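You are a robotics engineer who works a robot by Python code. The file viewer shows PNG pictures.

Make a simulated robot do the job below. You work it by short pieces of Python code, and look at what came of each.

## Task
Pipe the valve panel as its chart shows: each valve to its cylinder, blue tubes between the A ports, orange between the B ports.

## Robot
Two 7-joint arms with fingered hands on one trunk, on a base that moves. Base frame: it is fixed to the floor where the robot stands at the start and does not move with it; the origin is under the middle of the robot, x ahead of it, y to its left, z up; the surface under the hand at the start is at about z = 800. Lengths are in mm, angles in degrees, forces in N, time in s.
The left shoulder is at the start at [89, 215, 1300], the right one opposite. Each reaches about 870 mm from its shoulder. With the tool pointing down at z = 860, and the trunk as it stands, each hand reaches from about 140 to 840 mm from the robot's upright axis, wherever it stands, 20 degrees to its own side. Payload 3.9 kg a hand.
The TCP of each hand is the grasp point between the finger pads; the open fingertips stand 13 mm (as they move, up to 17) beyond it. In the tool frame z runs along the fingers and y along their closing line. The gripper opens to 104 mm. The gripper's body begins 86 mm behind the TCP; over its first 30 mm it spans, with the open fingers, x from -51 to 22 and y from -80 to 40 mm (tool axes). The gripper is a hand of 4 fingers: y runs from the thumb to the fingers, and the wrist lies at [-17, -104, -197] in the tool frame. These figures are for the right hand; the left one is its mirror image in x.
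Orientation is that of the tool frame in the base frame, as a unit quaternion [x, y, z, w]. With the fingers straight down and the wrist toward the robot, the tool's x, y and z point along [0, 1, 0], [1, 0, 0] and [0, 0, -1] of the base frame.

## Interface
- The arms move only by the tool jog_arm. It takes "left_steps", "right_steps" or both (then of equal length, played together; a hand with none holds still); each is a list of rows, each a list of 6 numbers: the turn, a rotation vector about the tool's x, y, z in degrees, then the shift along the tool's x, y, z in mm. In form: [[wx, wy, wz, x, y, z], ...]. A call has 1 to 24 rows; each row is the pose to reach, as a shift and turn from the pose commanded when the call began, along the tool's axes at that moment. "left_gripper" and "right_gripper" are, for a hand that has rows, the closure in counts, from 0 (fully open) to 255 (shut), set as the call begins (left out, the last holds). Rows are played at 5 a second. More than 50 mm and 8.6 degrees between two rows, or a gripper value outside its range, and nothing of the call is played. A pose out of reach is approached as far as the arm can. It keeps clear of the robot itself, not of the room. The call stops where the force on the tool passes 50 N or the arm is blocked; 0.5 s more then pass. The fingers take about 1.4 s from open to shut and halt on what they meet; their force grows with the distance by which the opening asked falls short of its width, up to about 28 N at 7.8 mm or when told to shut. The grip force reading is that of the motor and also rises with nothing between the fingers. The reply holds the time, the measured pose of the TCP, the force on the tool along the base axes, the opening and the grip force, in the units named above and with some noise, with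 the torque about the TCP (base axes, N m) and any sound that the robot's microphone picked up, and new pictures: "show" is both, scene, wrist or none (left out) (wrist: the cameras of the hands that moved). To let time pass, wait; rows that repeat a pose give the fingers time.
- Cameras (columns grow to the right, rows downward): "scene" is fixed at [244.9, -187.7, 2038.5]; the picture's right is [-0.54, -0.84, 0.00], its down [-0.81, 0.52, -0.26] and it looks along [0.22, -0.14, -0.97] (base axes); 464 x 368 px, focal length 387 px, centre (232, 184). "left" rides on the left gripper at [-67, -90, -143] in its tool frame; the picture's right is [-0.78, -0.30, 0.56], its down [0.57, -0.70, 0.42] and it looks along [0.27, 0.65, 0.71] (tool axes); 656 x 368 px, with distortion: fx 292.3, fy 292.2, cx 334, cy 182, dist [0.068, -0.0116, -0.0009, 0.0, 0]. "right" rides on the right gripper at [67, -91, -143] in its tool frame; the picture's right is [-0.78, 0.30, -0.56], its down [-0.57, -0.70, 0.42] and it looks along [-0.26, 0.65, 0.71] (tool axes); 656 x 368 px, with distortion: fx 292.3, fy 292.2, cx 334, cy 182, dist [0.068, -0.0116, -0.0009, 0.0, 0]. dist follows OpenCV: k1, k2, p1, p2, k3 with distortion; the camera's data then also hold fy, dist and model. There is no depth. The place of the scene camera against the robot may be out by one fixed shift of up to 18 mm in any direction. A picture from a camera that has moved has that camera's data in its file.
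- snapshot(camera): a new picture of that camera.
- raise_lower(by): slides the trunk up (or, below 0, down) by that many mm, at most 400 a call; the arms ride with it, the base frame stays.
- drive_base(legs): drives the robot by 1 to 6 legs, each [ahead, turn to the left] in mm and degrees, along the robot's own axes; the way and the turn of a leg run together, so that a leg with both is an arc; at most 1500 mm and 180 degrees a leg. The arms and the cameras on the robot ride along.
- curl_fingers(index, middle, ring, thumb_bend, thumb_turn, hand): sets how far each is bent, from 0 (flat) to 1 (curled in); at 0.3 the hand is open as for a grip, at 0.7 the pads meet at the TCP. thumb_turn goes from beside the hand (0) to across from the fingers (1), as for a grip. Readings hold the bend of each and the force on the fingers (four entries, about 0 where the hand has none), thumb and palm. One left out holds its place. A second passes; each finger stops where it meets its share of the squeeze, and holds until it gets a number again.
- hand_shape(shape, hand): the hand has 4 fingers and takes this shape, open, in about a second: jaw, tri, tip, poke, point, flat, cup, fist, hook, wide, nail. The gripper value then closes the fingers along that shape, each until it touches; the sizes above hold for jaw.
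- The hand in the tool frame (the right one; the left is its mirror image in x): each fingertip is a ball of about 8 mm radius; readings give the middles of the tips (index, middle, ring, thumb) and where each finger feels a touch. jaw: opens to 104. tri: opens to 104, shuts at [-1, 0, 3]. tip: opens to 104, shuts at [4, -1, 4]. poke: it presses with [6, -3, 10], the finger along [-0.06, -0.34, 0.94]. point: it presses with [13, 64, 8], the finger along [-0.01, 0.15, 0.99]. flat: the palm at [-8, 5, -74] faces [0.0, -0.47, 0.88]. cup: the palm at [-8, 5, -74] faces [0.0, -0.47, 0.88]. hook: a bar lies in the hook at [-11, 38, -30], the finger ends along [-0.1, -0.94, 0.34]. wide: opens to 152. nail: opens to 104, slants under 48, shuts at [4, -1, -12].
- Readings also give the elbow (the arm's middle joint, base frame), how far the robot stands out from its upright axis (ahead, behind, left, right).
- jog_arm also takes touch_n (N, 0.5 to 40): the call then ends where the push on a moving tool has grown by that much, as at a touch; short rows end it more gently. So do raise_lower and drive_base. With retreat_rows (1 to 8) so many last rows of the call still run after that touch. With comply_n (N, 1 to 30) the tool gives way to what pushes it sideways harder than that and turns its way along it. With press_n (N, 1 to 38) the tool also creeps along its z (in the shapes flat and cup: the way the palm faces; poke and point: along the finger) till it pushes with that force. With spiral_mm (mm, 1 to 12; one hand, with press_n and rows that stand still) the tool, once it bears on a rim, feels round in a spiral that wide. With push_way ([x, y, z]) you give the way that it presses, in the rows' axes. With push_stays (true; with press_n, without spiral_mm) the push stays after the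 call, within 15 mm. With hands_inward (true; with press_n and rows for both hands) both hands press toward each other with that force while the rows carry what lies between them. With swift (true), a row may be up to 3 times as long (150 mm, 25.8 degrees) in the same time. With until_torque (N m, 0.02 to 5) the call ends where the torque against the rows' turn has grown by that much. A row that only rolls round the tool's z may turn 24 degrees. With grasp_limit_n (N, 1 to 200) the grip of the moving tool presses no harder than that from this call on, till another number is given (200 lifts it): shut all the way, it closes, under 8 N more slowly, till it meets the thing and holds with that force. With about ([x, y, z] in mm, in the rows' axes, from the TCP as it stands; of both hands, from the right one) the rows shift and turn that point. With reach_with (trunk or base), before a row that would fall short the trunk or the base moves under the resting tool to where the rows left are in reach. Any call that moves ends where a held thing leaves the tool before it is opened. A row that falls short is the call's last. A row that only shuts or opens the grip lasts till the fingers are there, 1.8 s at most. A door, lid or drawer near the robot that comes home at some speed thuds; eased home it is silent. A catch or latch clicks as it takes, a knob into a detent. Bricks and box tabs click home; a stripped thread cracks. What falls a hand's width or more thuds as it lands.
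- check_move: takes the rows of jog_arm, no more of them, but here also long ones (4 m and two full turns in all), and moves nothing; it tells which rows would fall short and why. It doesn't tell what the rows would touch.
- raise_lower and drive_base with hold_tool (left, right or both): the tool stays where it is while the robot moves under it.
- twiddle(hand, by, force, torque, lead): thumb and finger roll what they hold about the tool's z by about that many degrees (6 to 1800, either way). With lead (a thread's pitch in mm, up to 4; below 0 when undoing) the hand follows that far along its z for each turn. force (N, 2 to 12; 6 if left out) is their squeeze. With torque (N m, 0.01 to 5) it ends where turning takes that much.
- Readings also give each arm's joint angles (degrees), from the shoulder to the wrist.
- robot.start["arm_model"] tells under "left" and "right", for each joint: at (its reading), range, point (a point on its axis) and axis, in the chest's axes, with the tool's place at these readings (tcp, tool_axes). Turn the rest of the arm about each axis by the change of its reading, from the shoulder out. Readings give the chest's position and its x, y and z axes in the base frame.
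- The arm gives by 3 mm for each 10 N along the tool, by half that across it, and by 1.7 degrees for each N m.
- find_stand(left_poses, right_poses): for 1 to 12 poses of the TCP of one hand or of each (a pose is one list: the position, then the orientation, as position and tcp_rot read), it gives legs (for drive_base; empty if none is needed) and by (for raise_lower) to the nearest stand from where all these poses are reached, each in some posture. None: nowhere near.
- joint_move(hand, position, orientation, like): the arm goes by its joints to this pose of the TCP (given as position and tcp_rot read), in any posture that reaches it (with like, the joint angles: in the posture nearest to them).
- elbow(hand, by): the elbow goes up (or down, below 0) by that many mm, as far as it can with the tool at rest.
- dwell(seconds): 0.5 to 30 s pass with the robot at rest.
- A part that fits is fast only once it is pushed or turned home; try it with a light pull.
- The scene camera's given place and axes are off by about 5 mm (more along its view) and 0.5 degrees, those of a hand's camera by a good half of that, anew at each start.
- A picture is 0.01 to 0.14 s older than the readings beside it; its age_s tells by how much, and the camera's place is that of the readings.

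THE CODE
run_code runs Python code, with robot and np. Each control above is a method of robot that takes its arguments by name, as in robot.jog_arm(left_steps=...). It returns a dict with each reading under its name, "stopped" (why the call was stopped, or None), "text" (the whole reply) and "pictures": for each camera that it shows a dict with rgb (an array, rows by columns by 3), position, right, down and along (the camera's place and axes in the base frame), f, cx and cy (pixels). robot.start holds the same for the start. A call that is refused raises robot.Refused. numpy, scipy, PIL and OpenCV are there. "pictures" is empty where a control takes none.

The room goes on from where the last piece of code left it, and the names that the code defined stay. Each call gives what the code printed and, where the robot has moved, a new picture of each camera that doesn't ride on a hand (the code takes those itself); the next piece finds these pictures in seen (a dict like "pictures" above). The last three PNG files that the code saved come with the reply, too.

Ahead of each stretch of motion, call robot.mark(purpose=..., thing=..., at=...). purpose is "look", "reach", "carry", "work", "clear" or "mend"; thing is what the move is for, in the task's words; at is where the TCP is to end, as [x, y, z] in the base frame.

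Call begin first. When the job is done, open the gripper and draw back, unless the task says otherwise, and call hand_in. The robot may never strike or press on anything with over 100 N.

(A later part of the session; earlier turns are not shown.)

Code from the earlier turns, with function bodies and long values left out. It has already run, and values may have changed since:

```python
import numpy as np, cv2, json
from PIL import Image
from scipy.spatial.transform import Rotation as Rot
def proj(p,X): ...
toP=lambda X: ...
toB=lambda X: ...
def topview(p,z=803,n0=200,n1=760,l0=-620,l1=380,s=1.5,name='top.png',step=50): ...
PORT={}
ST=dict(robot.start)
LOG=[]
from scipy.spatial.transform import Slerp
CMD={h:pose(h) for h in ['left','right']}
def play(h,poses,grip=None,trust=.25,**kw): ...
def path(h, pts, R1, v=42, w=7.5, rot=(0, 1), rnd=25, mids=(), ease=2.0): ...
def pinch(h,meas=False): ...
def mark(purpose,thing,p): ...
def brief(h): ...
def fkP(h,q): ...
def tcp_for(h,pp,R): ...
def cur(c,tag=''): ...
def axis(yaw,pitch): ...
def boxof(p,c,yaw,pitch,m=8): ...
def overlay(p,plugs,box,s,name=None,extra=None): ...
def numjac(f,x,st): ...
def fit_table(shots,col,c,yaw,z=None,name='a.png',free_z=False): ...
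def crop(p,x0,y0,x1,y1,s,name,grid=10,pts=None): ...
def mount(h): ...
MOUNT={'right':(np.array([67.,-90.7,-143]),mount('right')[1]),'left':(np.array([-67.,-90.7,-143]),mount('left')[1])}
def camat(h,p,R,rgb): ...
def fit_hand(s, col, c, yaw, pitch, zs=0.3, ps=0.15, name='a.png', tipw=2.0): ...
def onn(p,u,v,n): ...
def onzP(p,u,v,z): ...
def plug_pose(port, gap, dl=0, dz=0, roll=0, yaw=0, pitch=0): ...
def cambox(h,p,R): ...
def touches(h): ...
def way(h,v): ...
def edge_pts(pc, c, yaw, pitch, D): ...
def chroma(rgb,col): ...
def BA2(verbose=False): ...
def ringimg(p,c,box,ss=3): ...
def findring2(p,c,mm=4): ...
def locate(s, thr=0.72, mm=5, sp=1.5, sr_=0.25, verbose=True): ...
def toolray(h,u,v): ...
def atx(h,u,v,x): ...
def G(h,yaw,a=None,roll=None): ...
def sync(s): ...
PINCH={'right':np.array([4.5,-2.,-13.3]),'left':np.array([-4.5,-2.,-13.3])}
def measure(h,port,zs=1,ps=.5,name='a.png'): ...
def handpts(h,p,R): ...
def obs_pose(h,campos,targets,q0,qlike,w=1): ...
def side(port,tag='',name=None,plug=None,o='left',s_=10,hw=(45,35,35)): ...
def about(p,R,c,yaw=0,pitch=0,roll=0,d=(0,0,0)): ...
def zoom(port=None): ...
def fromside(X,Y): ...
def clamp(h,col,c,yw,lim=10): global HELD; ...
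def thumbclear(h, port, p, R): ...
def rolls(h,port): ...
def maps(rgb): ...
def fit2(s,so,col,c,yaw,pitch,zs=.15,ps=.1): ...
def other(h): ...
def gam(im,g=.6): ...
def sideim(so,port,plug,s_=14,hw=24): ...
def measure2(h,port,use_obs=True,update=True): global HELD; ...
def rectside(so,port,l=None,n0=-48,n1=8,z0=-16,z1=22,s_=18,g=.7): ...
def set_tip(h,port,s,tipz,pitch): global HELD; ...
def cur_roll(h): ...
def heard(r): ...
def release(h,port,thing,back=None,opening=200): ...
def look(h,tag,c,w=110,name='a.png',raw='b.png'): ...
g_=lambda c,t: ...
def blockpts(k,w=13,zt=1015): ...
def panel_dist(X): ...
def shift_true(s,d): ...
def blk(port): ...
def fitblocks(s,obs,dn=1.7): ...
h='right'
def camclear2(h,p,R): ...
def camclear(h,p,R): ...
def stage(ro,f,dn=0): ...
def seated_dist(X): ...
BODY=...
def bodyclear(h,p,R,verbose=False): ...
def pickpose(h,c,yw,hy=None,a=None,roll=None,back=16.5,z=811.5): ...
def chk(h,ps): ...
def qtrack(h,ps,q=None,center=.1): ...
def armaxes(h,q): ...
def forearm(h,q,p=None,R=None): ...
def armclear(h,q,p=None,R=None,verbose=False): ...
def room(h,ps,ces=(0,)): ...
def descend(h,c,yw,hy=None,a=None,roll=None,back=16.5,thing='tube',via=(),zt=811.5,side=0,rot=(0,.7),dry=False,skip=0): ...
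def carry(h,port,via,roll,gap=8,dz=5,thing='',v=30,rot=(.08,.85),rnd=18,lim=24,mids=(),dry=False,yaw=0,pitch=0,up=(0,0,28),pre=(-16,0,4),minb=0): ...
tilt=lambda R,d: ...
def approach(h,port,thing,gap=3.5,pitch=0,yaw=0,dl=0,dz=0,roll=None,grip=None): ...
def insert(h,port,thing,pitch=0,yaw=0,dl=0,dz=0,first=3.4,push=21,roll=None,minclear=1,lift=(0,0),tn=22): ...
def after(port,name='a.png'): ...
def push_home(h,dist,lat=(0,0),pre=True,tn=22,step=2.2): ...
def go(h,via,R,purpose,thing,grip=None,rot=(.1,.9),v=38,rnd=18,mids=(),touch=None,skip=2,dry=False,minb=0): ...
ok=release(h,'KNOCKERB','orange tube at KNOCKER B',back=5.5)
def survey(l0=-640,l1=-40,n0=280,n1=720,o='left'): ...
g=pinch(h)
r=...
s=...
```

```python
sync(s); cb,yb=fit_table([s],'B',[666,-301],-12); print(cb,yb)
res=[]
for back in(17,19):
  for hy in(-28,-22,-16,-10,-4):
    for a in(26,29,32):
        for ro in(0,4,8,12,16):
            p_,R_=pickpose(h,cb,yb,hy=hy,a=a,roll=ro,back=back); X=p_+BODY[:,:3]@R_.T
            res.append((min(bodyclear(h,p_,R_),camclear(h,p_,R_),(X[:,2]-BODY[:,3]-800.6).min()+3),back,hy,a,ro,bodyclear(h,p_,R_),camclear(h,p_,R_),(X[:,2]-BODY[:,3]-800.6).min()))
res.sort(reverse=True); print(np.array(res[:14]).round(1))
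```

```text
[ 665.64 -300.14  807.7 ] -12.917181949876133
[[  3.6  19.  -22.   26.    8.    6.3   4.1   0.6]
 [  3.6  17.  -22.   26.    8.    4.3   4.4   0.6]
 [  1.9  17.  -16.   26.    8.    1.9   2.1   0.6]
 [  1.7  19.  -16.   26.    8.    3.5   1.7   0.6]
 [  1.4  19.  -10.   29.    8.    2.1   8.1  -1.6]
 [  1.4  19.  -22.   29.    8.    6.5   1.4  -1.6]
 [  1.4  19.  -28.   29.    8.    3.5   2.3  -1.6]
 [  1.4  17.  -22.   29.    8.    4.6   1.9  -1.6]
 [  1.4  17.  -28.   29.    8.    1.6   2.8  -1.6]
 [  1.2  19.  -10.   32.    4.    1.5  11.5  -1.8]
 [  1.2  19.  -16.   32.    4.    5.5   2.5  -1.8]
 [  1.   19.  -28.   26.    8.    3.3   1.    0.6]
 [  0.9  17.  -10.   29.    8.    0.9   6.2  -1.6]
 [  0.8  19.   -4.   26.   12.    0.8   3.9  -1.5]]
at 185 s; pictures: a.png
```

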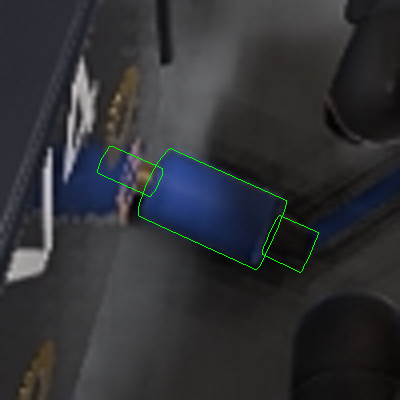

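```python
R=G(h,-22,26,8); gp=cb-17.5*axis(yb,0)[:,0]; gp[2]=811.5; fw=axis(-12,0)[:,0]
ps=path(h,[gp-27*fw+[0,2,36],gp-17*fw+[0,0,14],gp-4*fw+[0,0,7],gp+[0,0,5]],R,v=14,rnd=5,rot=(0,.45)); fin=[(tcp_for(h,gp+[0,0,z],R),R) for z in(3,1,-1,-2.5)]
print(chk(h,ps+fin),[round(bodyclear(h,*x)) for x in ps+fin],[round(camclear(h,*x)) for x in ps+fin])
if min(bodyclear(h,*x) for x in ps)>1.5 and min(camclear(h,*x) for x in ps)>1.5:
    mark('reach','blue tube for GATE A',tcp_for(h,gp,R))
    r=play(h,ps[:-2],trust=0); 
    if not r['stopped']: r=play(h,ps[-2:]+fin,touch_n=2.5,trust=0)
    brief(h); s=cur(h,'down'); Image.fromarray(gam(cv2.resize(s['p']['rgb'],None,fx=2,fy=2,interpolation=cv2.INTER_CUBIC),.6)).save('b.png')
    so=cur('left','obs'); Image.fromarray(cv2.resize(gam(so['p']['rgb'])[::-1,::-1][0:240,130:460],None,fx=4,fy=4,interpolation=cv2.INTER_CUBIC)).save('a.png')
```

```text
every row is in reach [17, 18, 20, 17, 13, 7, 4, 5, 5, 5, 5] [26, 20, 7, 1, 3, 4, 4, 4, 4, 4, 4]
at 185 s; pictures: scene
```

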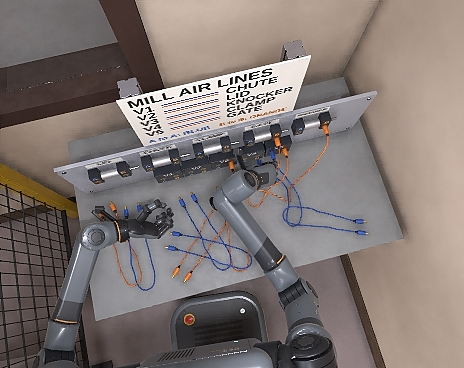

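```python
best_=None
for ro in(6,7,8,9):
  for hy in(-19,-22):
    for dl in(-4,-2,0,2):
        R=G(h,hy,26,ro); v1=[gp-27*fw+[0,dl,36],gp-17*fw+[0,dl,14],gp-4*fw+[0,dl*.3,7],gp+[0,0,5]]
        ps=path(h,v1,R,v=14,rnd=5,rot=(0,.45)); d=path(h,v1,R,v=4,rnd=5,rot=(0,.45))+[(tcp_for(h,gp,R),R)]
        sc_=min(min(bodyclear(h,*x),camclear(h,*x)) for x in d)
        if best_ is None or sc_>best_[0]: best_=(sc_,ro,hy,dl,ps,R)
print(best_[:4]); ps,R=best_[4:]; fin=[(tcp_for(h,gp+[0,0,z],R),R) for z in(3,1,-1,-2.5)]
if best_[0]>2 and 'every row' in chk(h,ps+fin):
    mark('reach','blue tube for GATE A',tcp_for(h,gp,R))
    r=play(h,ps[:-2],trust=0); 
    if not r['stopped']: r=play(h,ps[-2:]+fin,touch_n=2.5,trust=0)
    brief(h); s=cur(h,'down'); Image.fromarray(gam(cv2.resize(s['p']['rgb'],None,fx=2,fy=2,interpolation=cv2.INTER_CUBIC),.6)).save('b.png')
    so=cur('left','obs'); Image.fromarray(cv2.resize(gam(so['p']['rgb'])[::-1,::-1][0:240,130:460],None,fx=4,fy=4,interpolation=cv2.INTER_CUBIC)).save('a.png')
```

```text
(np.float64(4.132221027177593), 8, -22, -4)
STOP/short: stopped in row 4 (right hand): the force on the tool changed by as much as was asked; the commanded pose now lies on the row's line, as far along as the tool got [ 0.9 -1.7  9.2]
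right t 188.2 pinch [ 649.4 -298.   818.2] cmd [ 649.4 -298.   818.2] F [-1.7  0.5  0.6] w 24.0 gf 0.1 ff [0.1, 0.0, 0.1, 0.0, 0.1, 0.1] q [ 26  10 -25  76 -17 -99 142] el [ 252. -262.  954.] chest z 1200.9
   tips [9.4, 19.2, -12.0] [0.7, -20.9, -12.8] stopped: stopped in row 4 (right hand): the force on the tool changed by as much as was asked; the commanded pose now lies on the row's line, as far along as the tool got {'stopped in row 4 (right hand)': "the force on the tool changed by as much as was asked; the commanded pose now lies on the row's line, as far along as the tool got"} {}
at 188 s; pictures: scene, b.png, a.png
```

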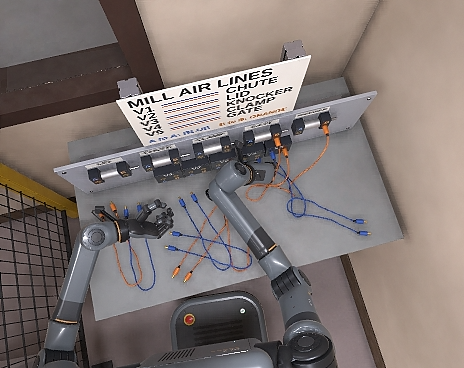

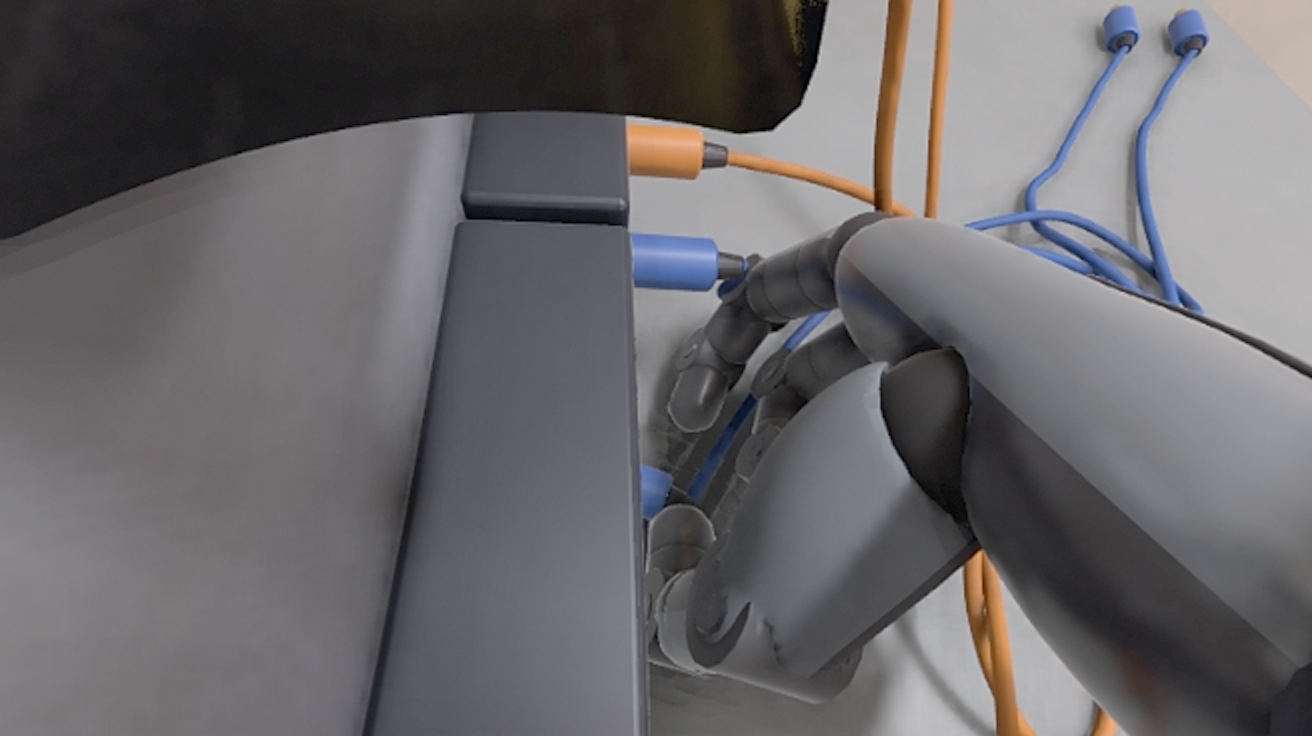

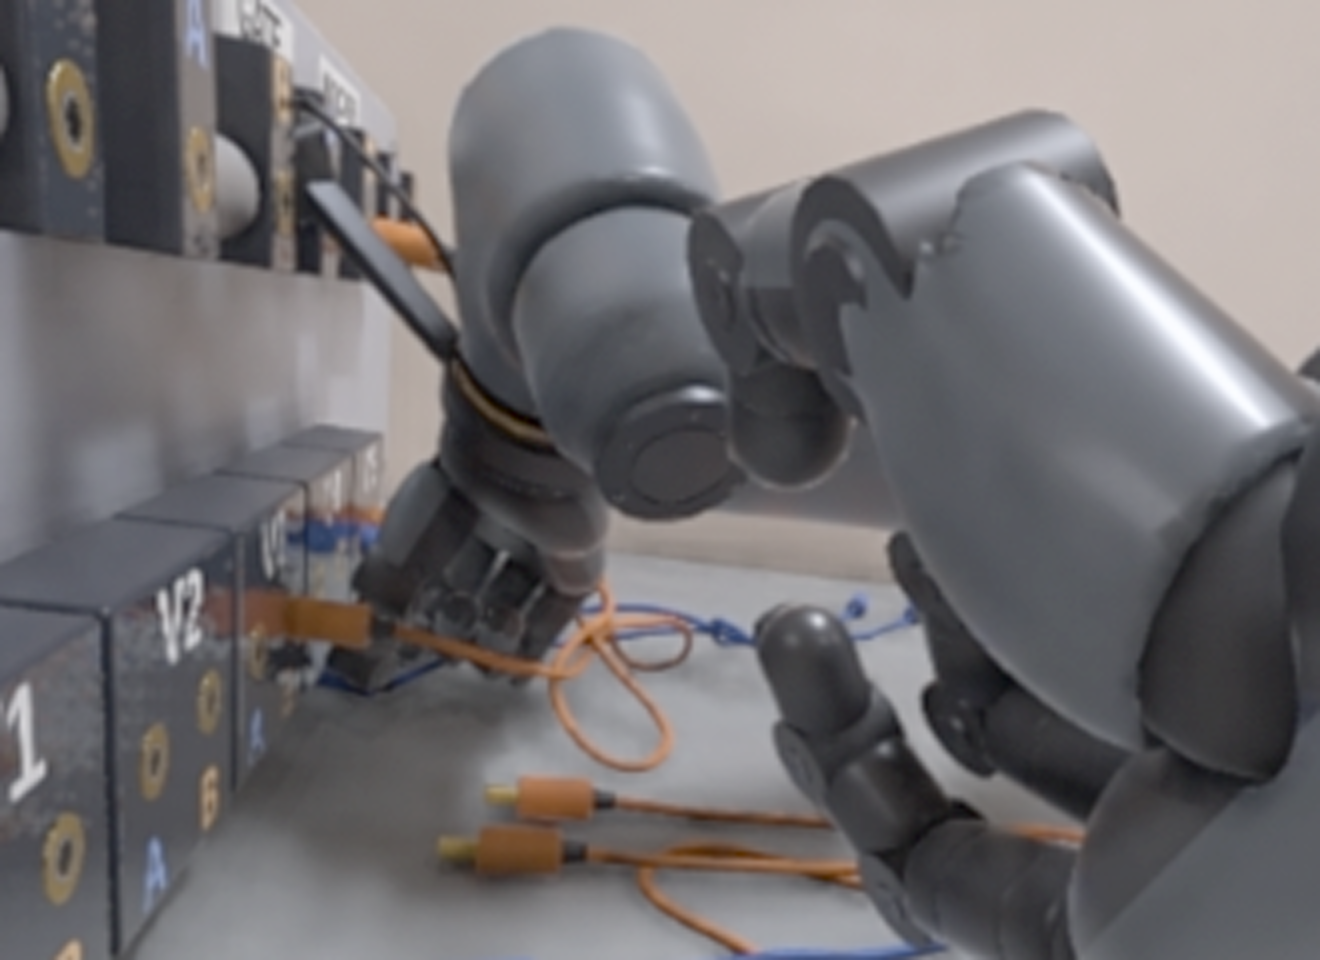

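```python
for L in LOG[-3:]: print(L['t'],toP(L['right_ft_force']).round(1),(toP(L['right_wrist_torque'])*1000).round(0))
rr=robot.snapshot(camera='right'); print([k for k in rr.keys()][:12])
if 'right_ft_force' in rr:
    FF=np.array([(lambda r:np.r_[toP(r['right_ft_force']),toP(r['right_wrist_torque'])*1000])(robot.snapshot(camera='right')) for i in range(6)]); print(FF.mean(0).round(1))
s['pk']=camat(h,*CMD[h],s['p']['rgb'])
pts=np.array([PORT['V5A']-[24.5,0,0],PORT['V5B']-[24.5,0,0],PORT['V5A']-[32.5,0,0]]); print(proj(s['pk'],toB(pts))*2)
Image.fromarray(gam(topview(s['pk'],z=808,l0=-360,l1=-240,n0=590,n1=690,s=8,name=None,step=10),.55)).save('a.png')
pt,Rt=CMD[h]; T=pt+np.array(ST['right_fingertips'])@Rt.T; print(T.round(1)); bodyclear(h,pt,Rt,True); print(pt+Rt@MOUNT[h][0])
```

```text
185.2 [-1.  -0.6  1.2] [-38.  19.  10.]
186.7 [-0.9  0.4  1.9] [-82.  26. -40.]
188.2 [-1.7  0.5  0.6] [ -57.  -19. -140.]
['stopped', 'text', 'taken', 'pictures']
[[721.2 264.5]
 [706.1 155.4]
 [751.1 265.1]]
[[ 646.  -319.4  816.1]
 [ 621.9 -289.7  840.6]
 [ 604.8 -278.1  840.3]
 [ 653.7 -279.2  818.8]]
plugs iP 3 | panel thIP 4 | bench rPIP 7 | cam-plugs 88 cam-panel 2 wrist [ 586. -187.  987.]
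[ 673.5 -235.7  973.5]
at 188 s; pictures: a.png
```

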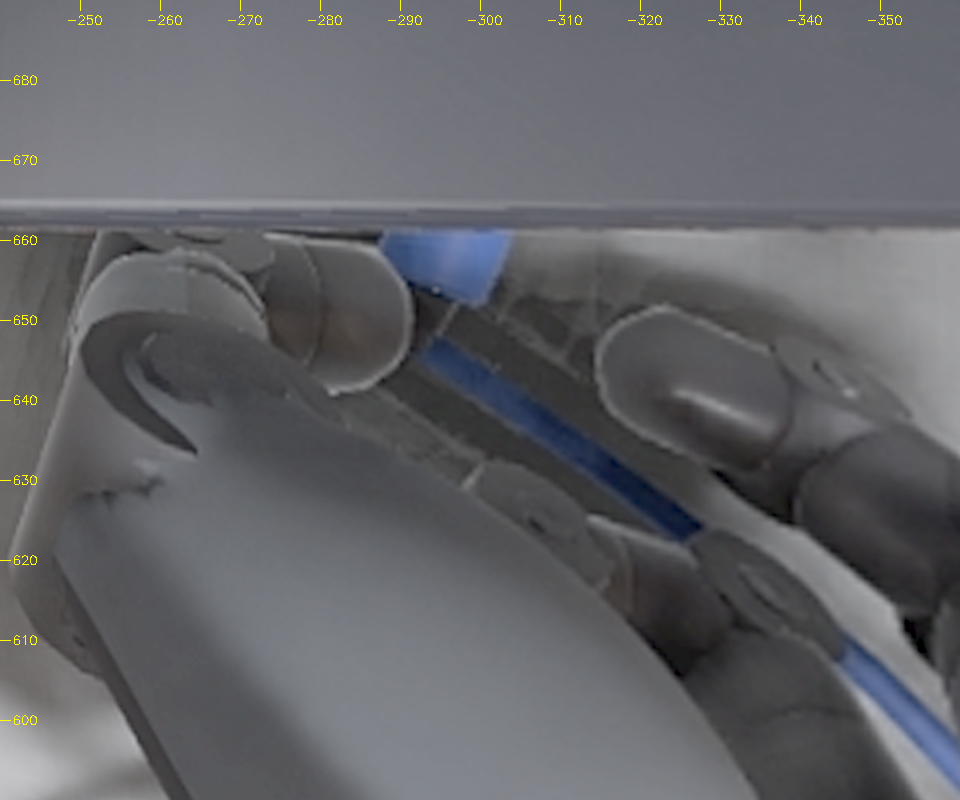

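```python
p0,R0=CMD[h]; d=np.array([1.2,2.0,0])
mark('mend','blue tube for GATE A',p0+d+[0,0,-7])
r=play(h,[(p0+d*min(1,f/3)+[0,0,-f],R0) for f in(2,4,6,7.5,9)],touch_n=3.5,trust=0); brief(h)
s=cur(h,'down2'); Image.fromarray(gam(crop(s['p'],290,170,420,300,6,None),.5)).save('b.png')
for L in LOG[-1:]: print(L['t'],toP(L['right_ft_force']).round(1),(toP(L['right_wrist_torque'])*1000).round(0))
```

```text
STOP/short: stopped in row 3 (right hand): the force on the tool changed by as much as was asked; the commanded pose now lies on the row's line, as far along as the tool got [-1.9  0.1  9.5]
right t 189.4 pinch [ 648.6 -295.8  818.7] cmd [ 648.6 -295.8  818.7] F [-3.4  0.8  0.6] w 23.4 gf 0.0 ff [0.0, 0.0, 0.0, 0.1, 0.0, 0.1] q [ 26  10 -25  75 -17 -98 142] el [ 247. -264.  957.] chest z 1200.9
   tips [9.0, 17.6, -12.6] [0.7, -20.9, -12.8] stopped: stopped in row 3 (right hand): the force on the tool changed by as much as was asked; the commanded pose now lies on the row's line, as far along as the tool got {'stopped in row 3 (right hand)': "the force on the tool changed by as much as was asked; the commanded pose now lies on the row's line, as far along as the tool got"} {}
189.4 [-3.4  0.8  0.6] [  48. -310.   10.]
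at 189 s; pictures: scene, b.png
```

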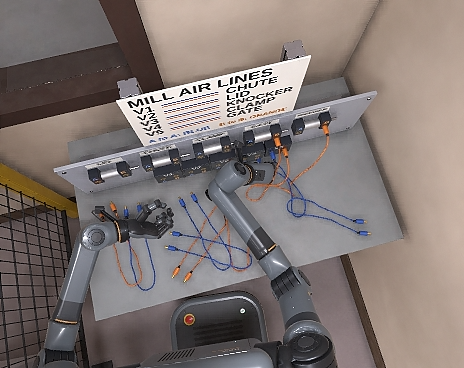

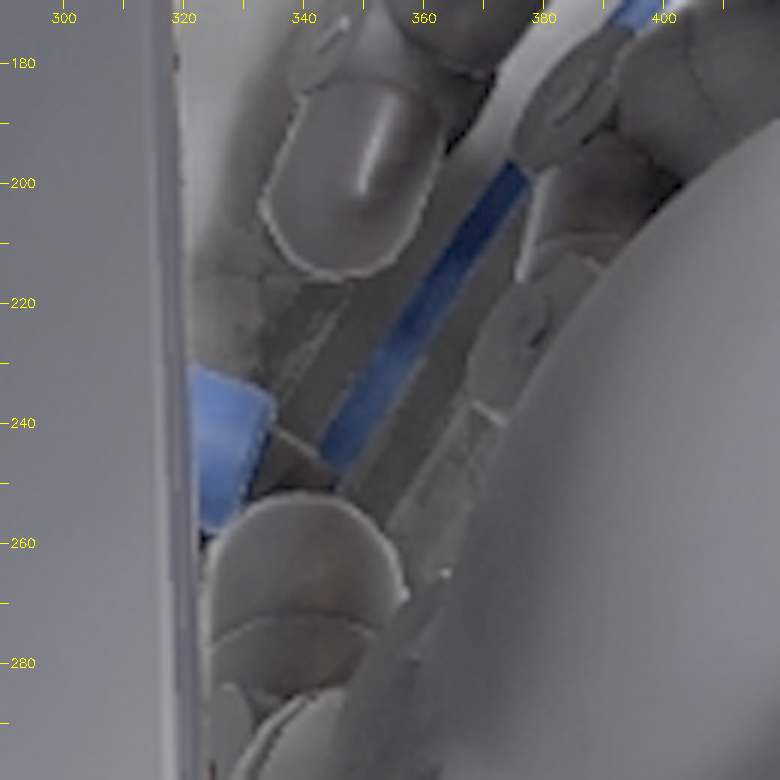

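```python
g=pinch(h); R=G(h,-19,28,8); sl=Slerp([0,1],Rot.from_matrix([CMD[h][1],R]))
ps=[(tcp_for(h,g+[0,.3*f,-z],sl(f).as_matrix()),sl(f).as_matrix()) for f,z in((.6,0),(1,1.5),(1,3.5),(1,5))]
r=play(h,ps,trust=0); brief(h); print((toP(ST['right_wrist_torque'])*1000).round())
if not r['stopped'] and abs(toP(ST['right_wrist_torque'])[1])<.2:
    r=play(h,[CMD[h]],grip=255,grasp_limit_n=6,press_n=2.5,push_way=way(h,[0,0,-1])); brief(h); print((toP(ST['right_wrist_torque'])*1000).round())
s=cur(h,'boot'); Image.fromarray(gam(crop(s['p'],290,170,420,300,6,None),.5)).save('b.png')
```

```text
right t 190.4 pinch [ 650.9 -295.8  814.4] cmd [ 648.6 -295.5  813.7] F [-2.6  0.2  2. ] w 23.4 gf 0.0 ff [0.1, 0.0, 0.1, 0.0, 0.0, 0.0] q [ 25  10 -26  76 -18 -96 141] el [ 243. -266.  954.] chest z 1201.0
   tips [9.0, 17.6, -12.6] [0.7, -20.9, -12.8] stopped: None {} {}
[-117.  -59. -150.]
right t 192.7 pinch [ 650.7 -295.4  814.3] cmd [ 650.7 -295.4  814.3] F [-2.1 -1.6  2.4] w 0.8 gf 5.5 ff [6.1, 0.0, 0.0, 0.0, 5.8, 0.0] q [ 25  10 -26  76 -18 -96 141] el [ 243. -268.  951.] chest z 1201.0
   tips [7.1, 3.3, -10.9] [0.4, -16.3, -13.0] stopped: None {} {'right_touch': [[8.4, -1.5, -4.8], None, None, [5.4, -12.0, -4.4]]}
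[ 15. -79. -50.]
at 193 s; pictures: scene, b.png
```

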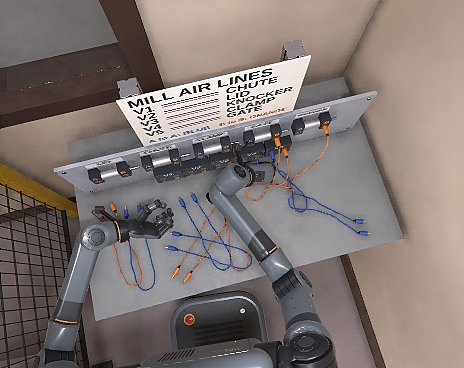

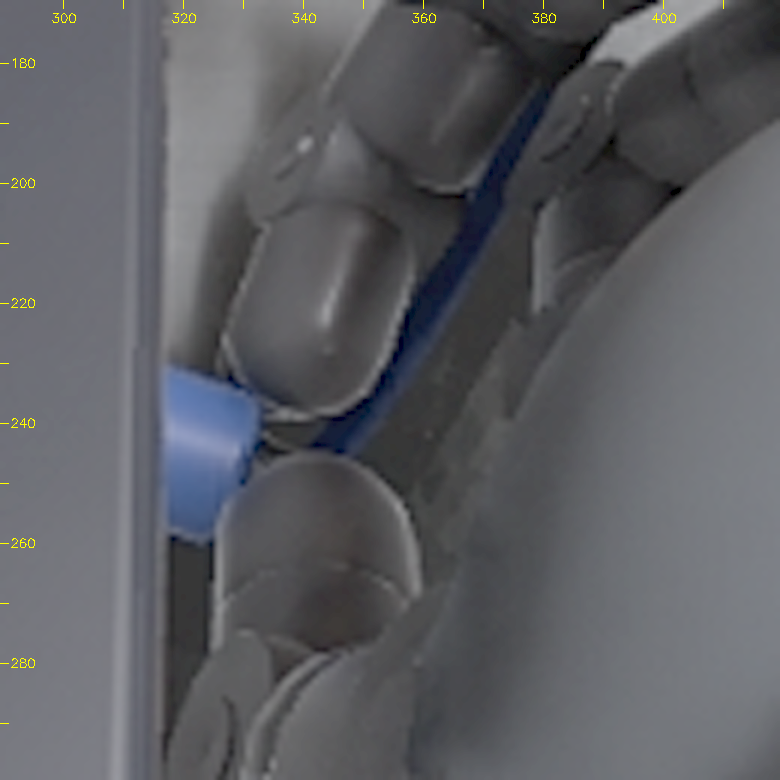

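```python
p0,R0=CMD[h]; mark('mend','blue tube for GATE A',p0+[-34,6,0])
r=play(h,[(p0+[-x,max(0,x-14)*.3,0.3],R0) for x in(2,6,12,19,26,31,34)],trust=0); brief(h)
s=look(h,'dragged',[630,-290],w=50,raw=None); Image.fromarray(gam(crop(s['p'],270,170,420,300,6,None),.5)).save('b.png')
```

```text
right t 194.4 pinch [ 617.  -290.2  812.9] cmd [ 616.7 -289.4  814.6] F [1.2 0.2 1.3] w 0.2 gf 6.2 ff [5.4, 0.0, 0.0, 0.0, 5.9, 0.1] q [ 18  10 -27  84 -21 -99 140] el [ 215. -268.  938.] chest z 1201.0
   tips [7.1, 3.3, -10.9] [0.4, -16.3, -13.0] stopped: None {} {'right_touch': [[7.9, -3.3, -3.5], None, None, [4.9, -12.7, -4.0]]}
locate [-0.28  0.46 -2.23 -0.01  0.04  0.07] {'V4A': (0.95, [-0.1, 0.2]), 'V4B': (0.91, [0.1, -0.3])}
at 194 s; pictures: scene, a.png, b.png
```

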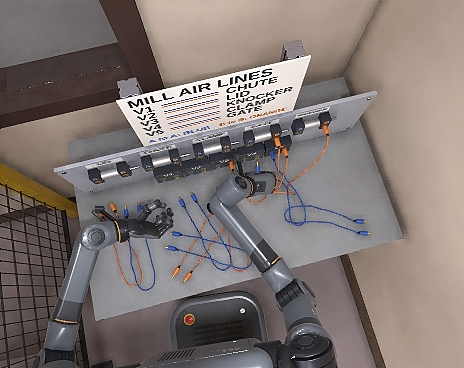

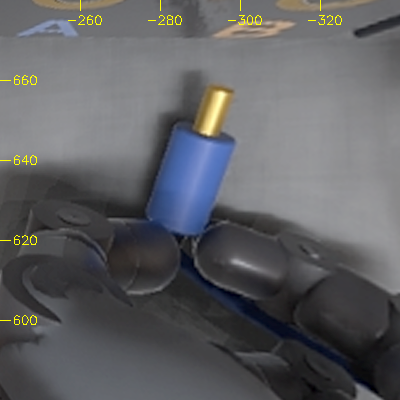

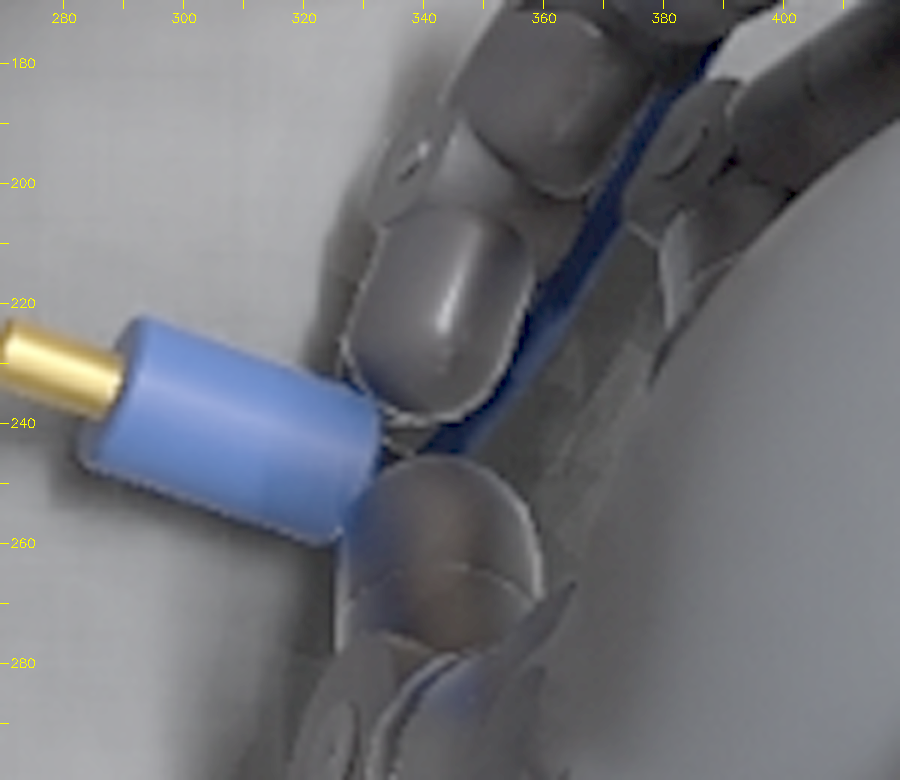

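```python
sync(s); g=pinch(h); print(g)
r=play(h,[CMD[h]],grip=197,trust=0)
s=look(h,'opened',[630,-290],w=50,raw=None); cb,yb=fit_table([s],'B',[646,-291],-16,name='b.png'); print(cb,yb); brief(h)
```

```text
[ 616.41 -288.93  812.39]
locate [ 0.03 -0.42 -0.72  0.    0.02  0.06] {'V4A': (0.94, [-0.1, 0.1]), 'V4B': (0.92, [0.1, -0.1])}
[ 641.22 -286.22  807.7 ] 15.506478048687052
right t 195.7 pinch [ 617.  -290.4  812.6] cmd [ 616.4 -288.9  812.4] F [ 1.  -0.4  1.7] w 24.6 gf 0.0 ff [0.0, 0.0, 0.0, 0.0, 0.0, 0.1] q [ 18  10 -27  84 -21 -99 140] el [ 215. -268.  938.] chest z 1201.0
   tips [8.5, 19.7, -12.2] [-0.1, -21.5, -12.3] stopped: None {} {}
at 196 s; pictures: scene, a.png, b.png
```

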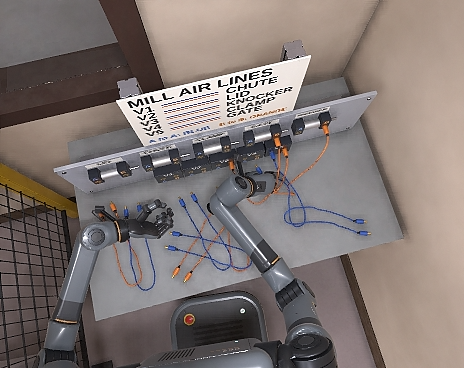

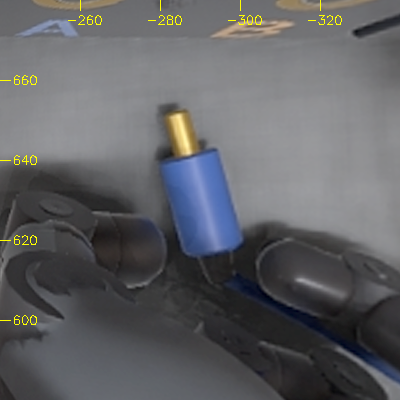

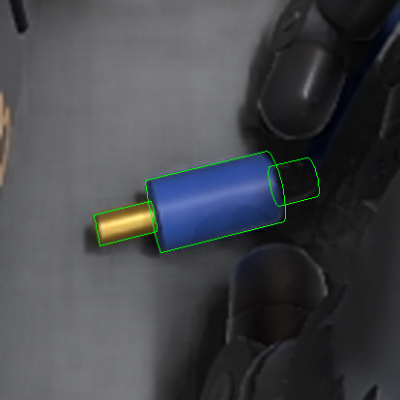

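```python
sync(s); R=G(h,-5,27,11); gp=cb-16.5*axis(yb,0)[:,0]; gp[2]=811.5; g=pinch(h)
ps=path(h,[g+[1,0,5],gp+[0,0,5]],R,v=6,w=5,rnd=2,rot=(0,.9),ease=1); fin=[(tcp_for(h,gp+[0,0,z],R),R) for z in(2,0,-1.5)]
print(chk(h,ps+fin),[round(bodyclear(h,*x)) for x in ps+fin],[round(camclear(h,*x)) for x in ps+fin])
mark('reach','blue tube for GATE A',tcp_for(h,gp,R)); r=play(h,ps+fin[:2],trust=0); brief(h)
s=look(h,'regrip',[630,-290],w=50,raw=None,name=None); cb,yb=fit_table([s],'B',cb,yb,name='b.png'); print(cb,yb,'pinch true',s['true'][0]+s['true'][1]@PINCH[h])
```

```text
every row is in reach [34, 29, 24, 18, 15, 16, 17, 18] [22, 27, 30, 30, 29, 29, 29, 29]
right t 197.6 pinch [ 625.3 -289.7  812.5] cmd [ 625.3 -290.6  811.5] F [0.1 0.7 1.4] w 24.5 gf 0.0 ff [0.0, 0.1, 0.1, 0.1, 0.0, 0.0] q [ 16  16 -27  90 -14 -90 128] el [ 197. -297.  936.] chest z 1200.5
   tips [8.5, 19.7, -12.2] [-0.1, -21.5, -12.3] stopped: None {} {}
locate [-0.28  1.14 -0.65 -0.06  0.    0.09] {'V4A': (0.9, [-0.1, -0.1]), 'V4B': (0.85, [0.1, 0.0])}
[ 651.96 -282.24  807.7 ] 24.221038037903707 pinch true [ 625.04 -289.48  810.85]
at 198 s; pictures: scene, b.png
```

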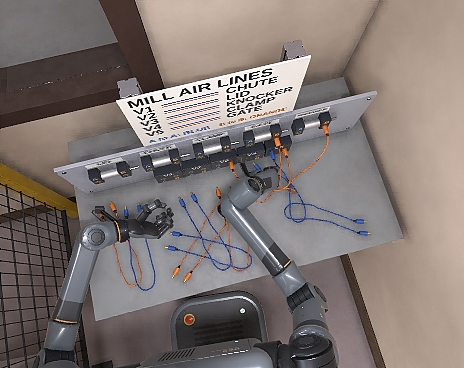

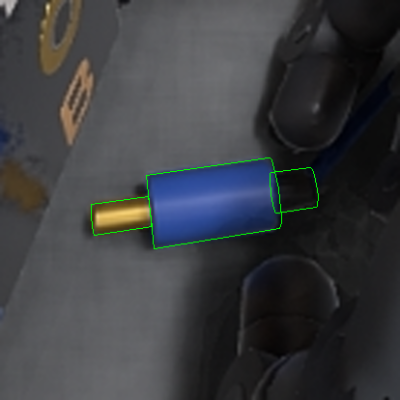

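```python
sync(s); g=pinch(h); R=G(h,-3,26,9); gp=cb-15*axis(yb,0)[:,0]; gp[2]=811.5
ps=path(h,[g+[-3,1,12],g+[-2,6,24],gp+[-1,5,24]],R,v=10,w=5,rnd=3,rot=(0,.9),ease=1)
print(chk(h,ps),[round(bodyclear(h,*x)) for x in ps],[round(camclear(h,*x)) for x in ps])
for z in(24,18,12,6,0): bodyclear(h,tcp_for(h,gp+[0,0,z],R),R,True)
```

```text
every row is in reach [17, 15, 10, 1, -2] [31, 33, 30, 21, 17]
plugs iPIP -6 | panel iDIP 20 | bench rPIP 24 | cam-plugs 103 cam-panel 17 wrist [ 543. -207. 1005.]
plugs iP -1 | panel iDIP 20 | bench rPIP 18 | cam-plugs 101 cam-panel 17 wrist [ 543. -207.  999.]
plugs iP -1 | panel iDIP 20 | bench rPIP 12 | cam-plugs 101 cam-panel 17 wrist [ 543. -207.  993.]
plugs iP -0 | panel iDIP 20 | bench rPIP 6 | cam-plugs 100 cam-panel 17 wrist [ 543. -207.  987.]
plugs iP 3 | panel iDIP 20 | bench rPIP 0 | cam-plugs 98 cam-panel 17 wrist [ 543. -207.  981.]
at 198 s; pictures: scene
```

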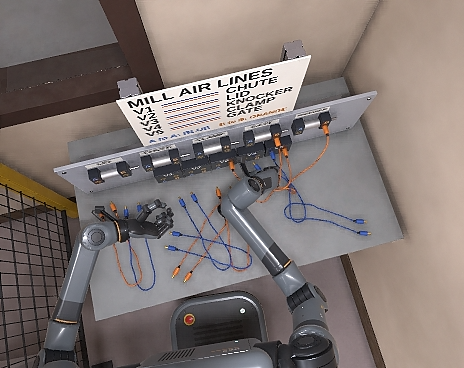

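```python
p0,R0=CMD[h]; mark('mend','blue tube for GATE A',p0+[-25,12,0])
r=play(h,[(p0+[.8,-2.0,0],R0)],grip=255,grasp_limit_n=8,trust=0); brief(h)
p0,R0=CMD[h]; R1=G(h,6,27,11); g=pinch(h)
if ST['right_finger forces'][0]>2:
    r=play(h,path(h,[g+[-26,14,1]],R1,v=8,w=4,rnd=0,rot=(.3,1),ease=1),trust=0); brief(h)
s=look(h,'dragged2',[620,-280],w=60,raw='b.png')
```

```text
right t 198.4 pinch [ 626.7 -292.7  813. ] cmd [ 625.8 -291.5  810.8] F [-0.3  0.   1.7] w 12.2 gf 0.1 ff [0.1, 0.0, 0.0, 0.1, 0.0, 0.0] q [ 16  16 -26  90 -14 -90 128] el [ 198. -298.  939.] chest z 1200.5
   tips [8.0, 10.7, -11.4] [-0.1, -15.0, -12.9] stopped: None {} {}
locate [ 0.39 -0.58  0.22 -0.02  0.01  0.1 ] {'V4A': (0.89, [-0.2, -0.1]), 'V4B': (0.84, [0.2, 0.1])}
at 199 s; pictures: scene, b.png, a.png
```

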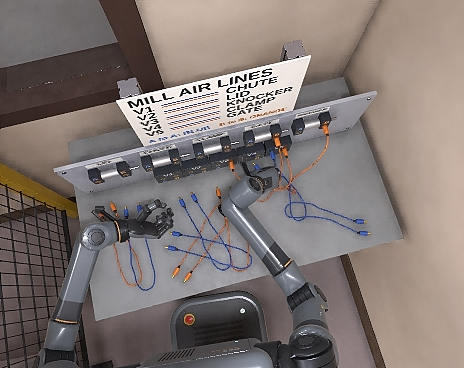

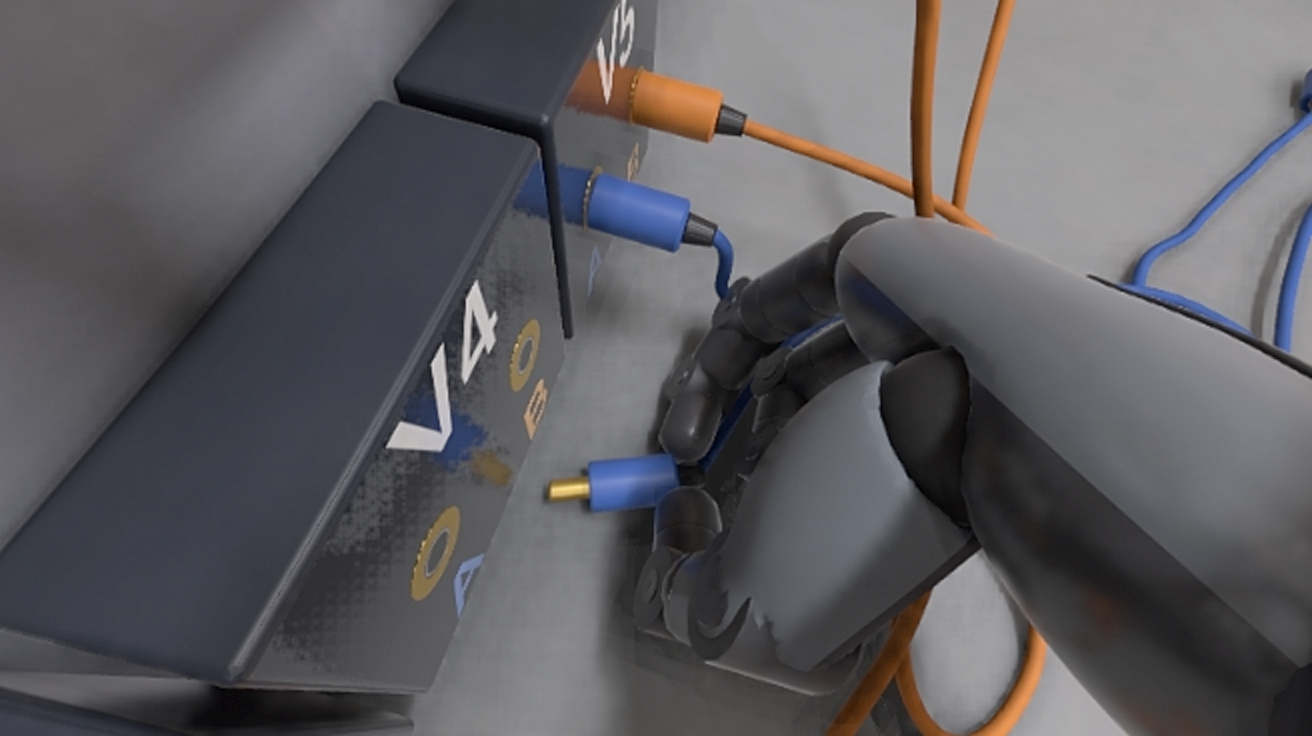

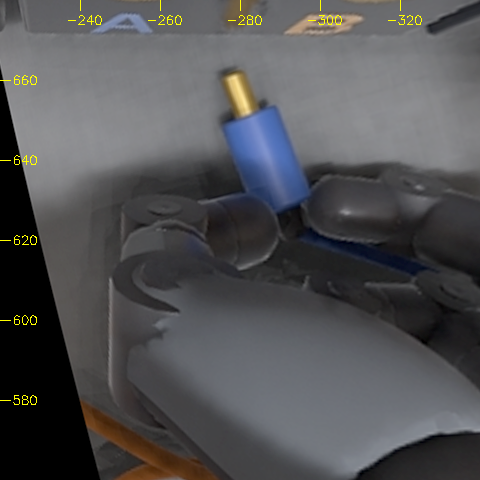

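```python
R1=G(h,6,27,11); g=pinch(h)
r=play(h,path(h,[g+[-26,14,1]],R1,v=8,w=4,rnd=0,rot=(.3,1),ease=1),trust=0); brief(h)
s=look(h,'dragged2',[620,-280],w=60,raw='b.png')
```

```text
right t 200.2 pinch [ 600.5 -280.4  813.8] cmd [ 599.8 -277.5  811.8] F [0.4 0.3 0.1] w 2.1 gf 8.2 ff [8.1, 0.0, 0.0, 0.0, 7.8, 0.1] q [  9  20 -28 100 -12 -86 120] el [ 167. -311.  933.] chest z 1200.5
   tips [8.0, 6.1, -12.0] [-1.0, -13.6, -11.9] stopped: None {} {'right_touch': [[8.9, 0.9, -5.8], None, None, [2.7, -9.6, -3.6]]}
locate [ 1.   -0.11  0.13 -0.06  0.03  0.12] {'V4A': (0.93, [-0.2, -0.1]), 'V4B': (0.95, [0.3, 0.1])}
at 200 s; pictures: scene, b.png, a.png
```

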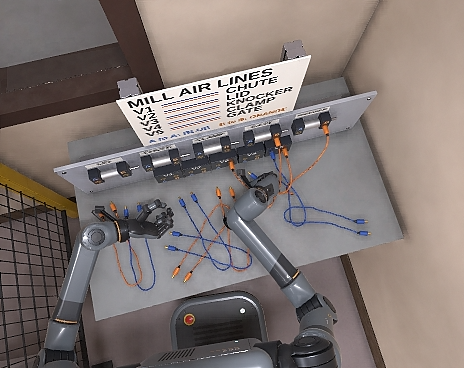

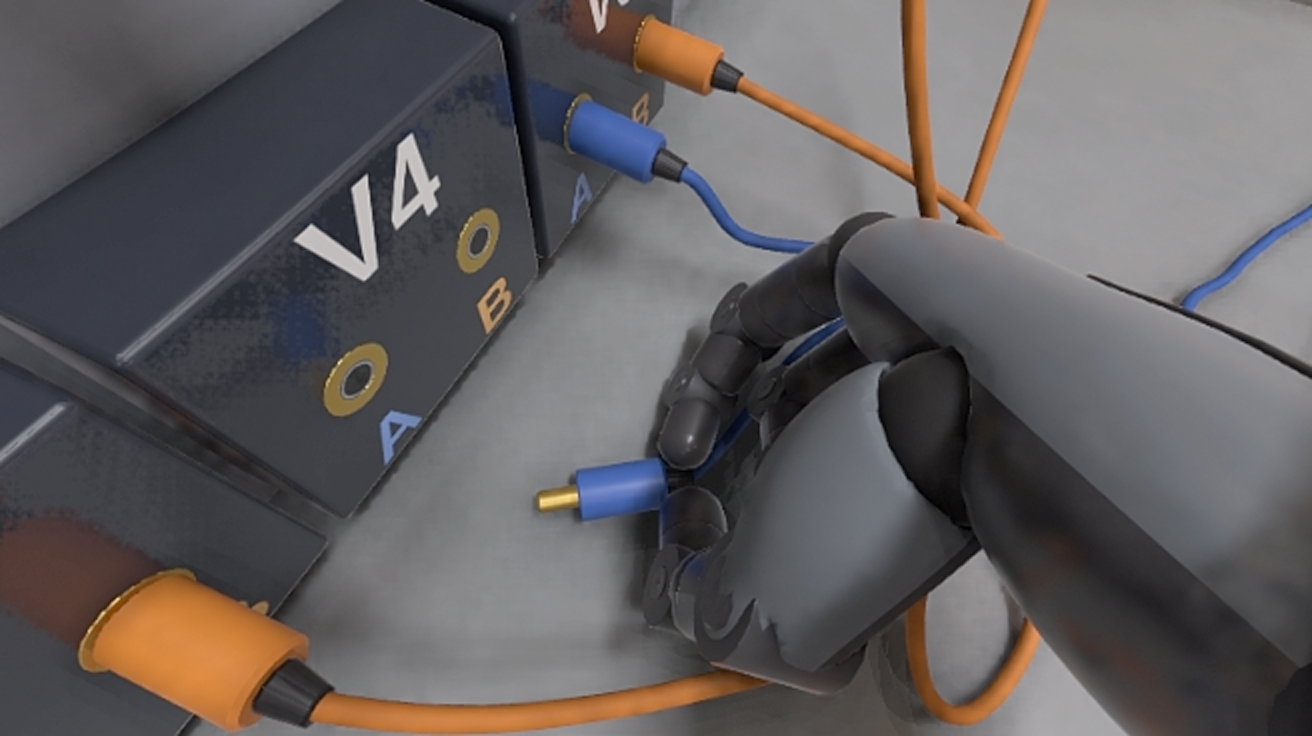

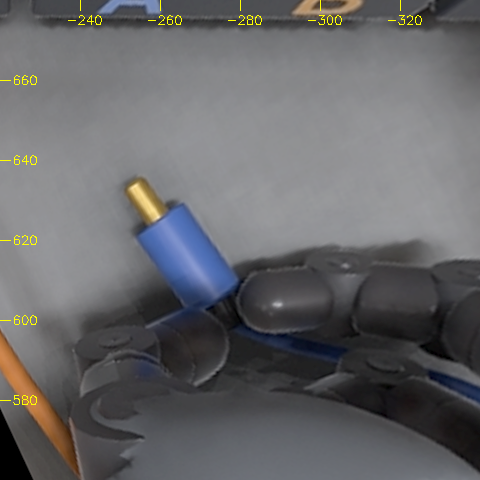

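```python
sync(s); g=pinch(h); mark('mend','blue tube for GATE A',CMD[h][0]+[6,8,32])
r=play(h,[CMD[h]],grip=197,trust=0)
R=G(h,14,27,10)
r=go(h,[g+[-3,0,14],g+[0,5,28],g+[8,10,33]],R,'mend','blue tube for GATE A',v=10,rnd=3,rot=(.3,1))
s=look(h,'lifted',[610,-280],w=70,raw='b.png')
so=cur('left','obs'); Image.fromarray(cv2.resize(gam(so['p']['rgb'])[::-1,::-1][40:240,150:420],None,fx=4,fy=4,interpolation=cv2.INTER_CUBIC)).save('c.png')
```

```text
6 rows every row is in reach cam 63 body 17 arm 61 (end 61) j6 -88..-86 j2min 19
right t 203.0 pinch [ 608.6 -270.2  845.9] cmd [ 608.8 -268.3  845.2] F [0.2 0.2 1. ] w 25.1 gf 0.1 ff [0.0, 0.1, 0.0, 0.1, 0.0, 0.0] q [ 11  22 -28 104  -8 -87 113] el [ 168. -324.  942.] chest z 1200.5
   tips [8.7, 18.7, -11.5] [-0.1, -21.4, -13.3] stopped: None {} {}
locate [-0.17  0.17 -0.32 -0.02  0.01  0.06] {'V4A': (0.89, [-0.1, -0.1]), 'V4B': (0.93, [0.1, 0.1])}
at 203 s; pictures: scene, b.png, a.png, c.png
```

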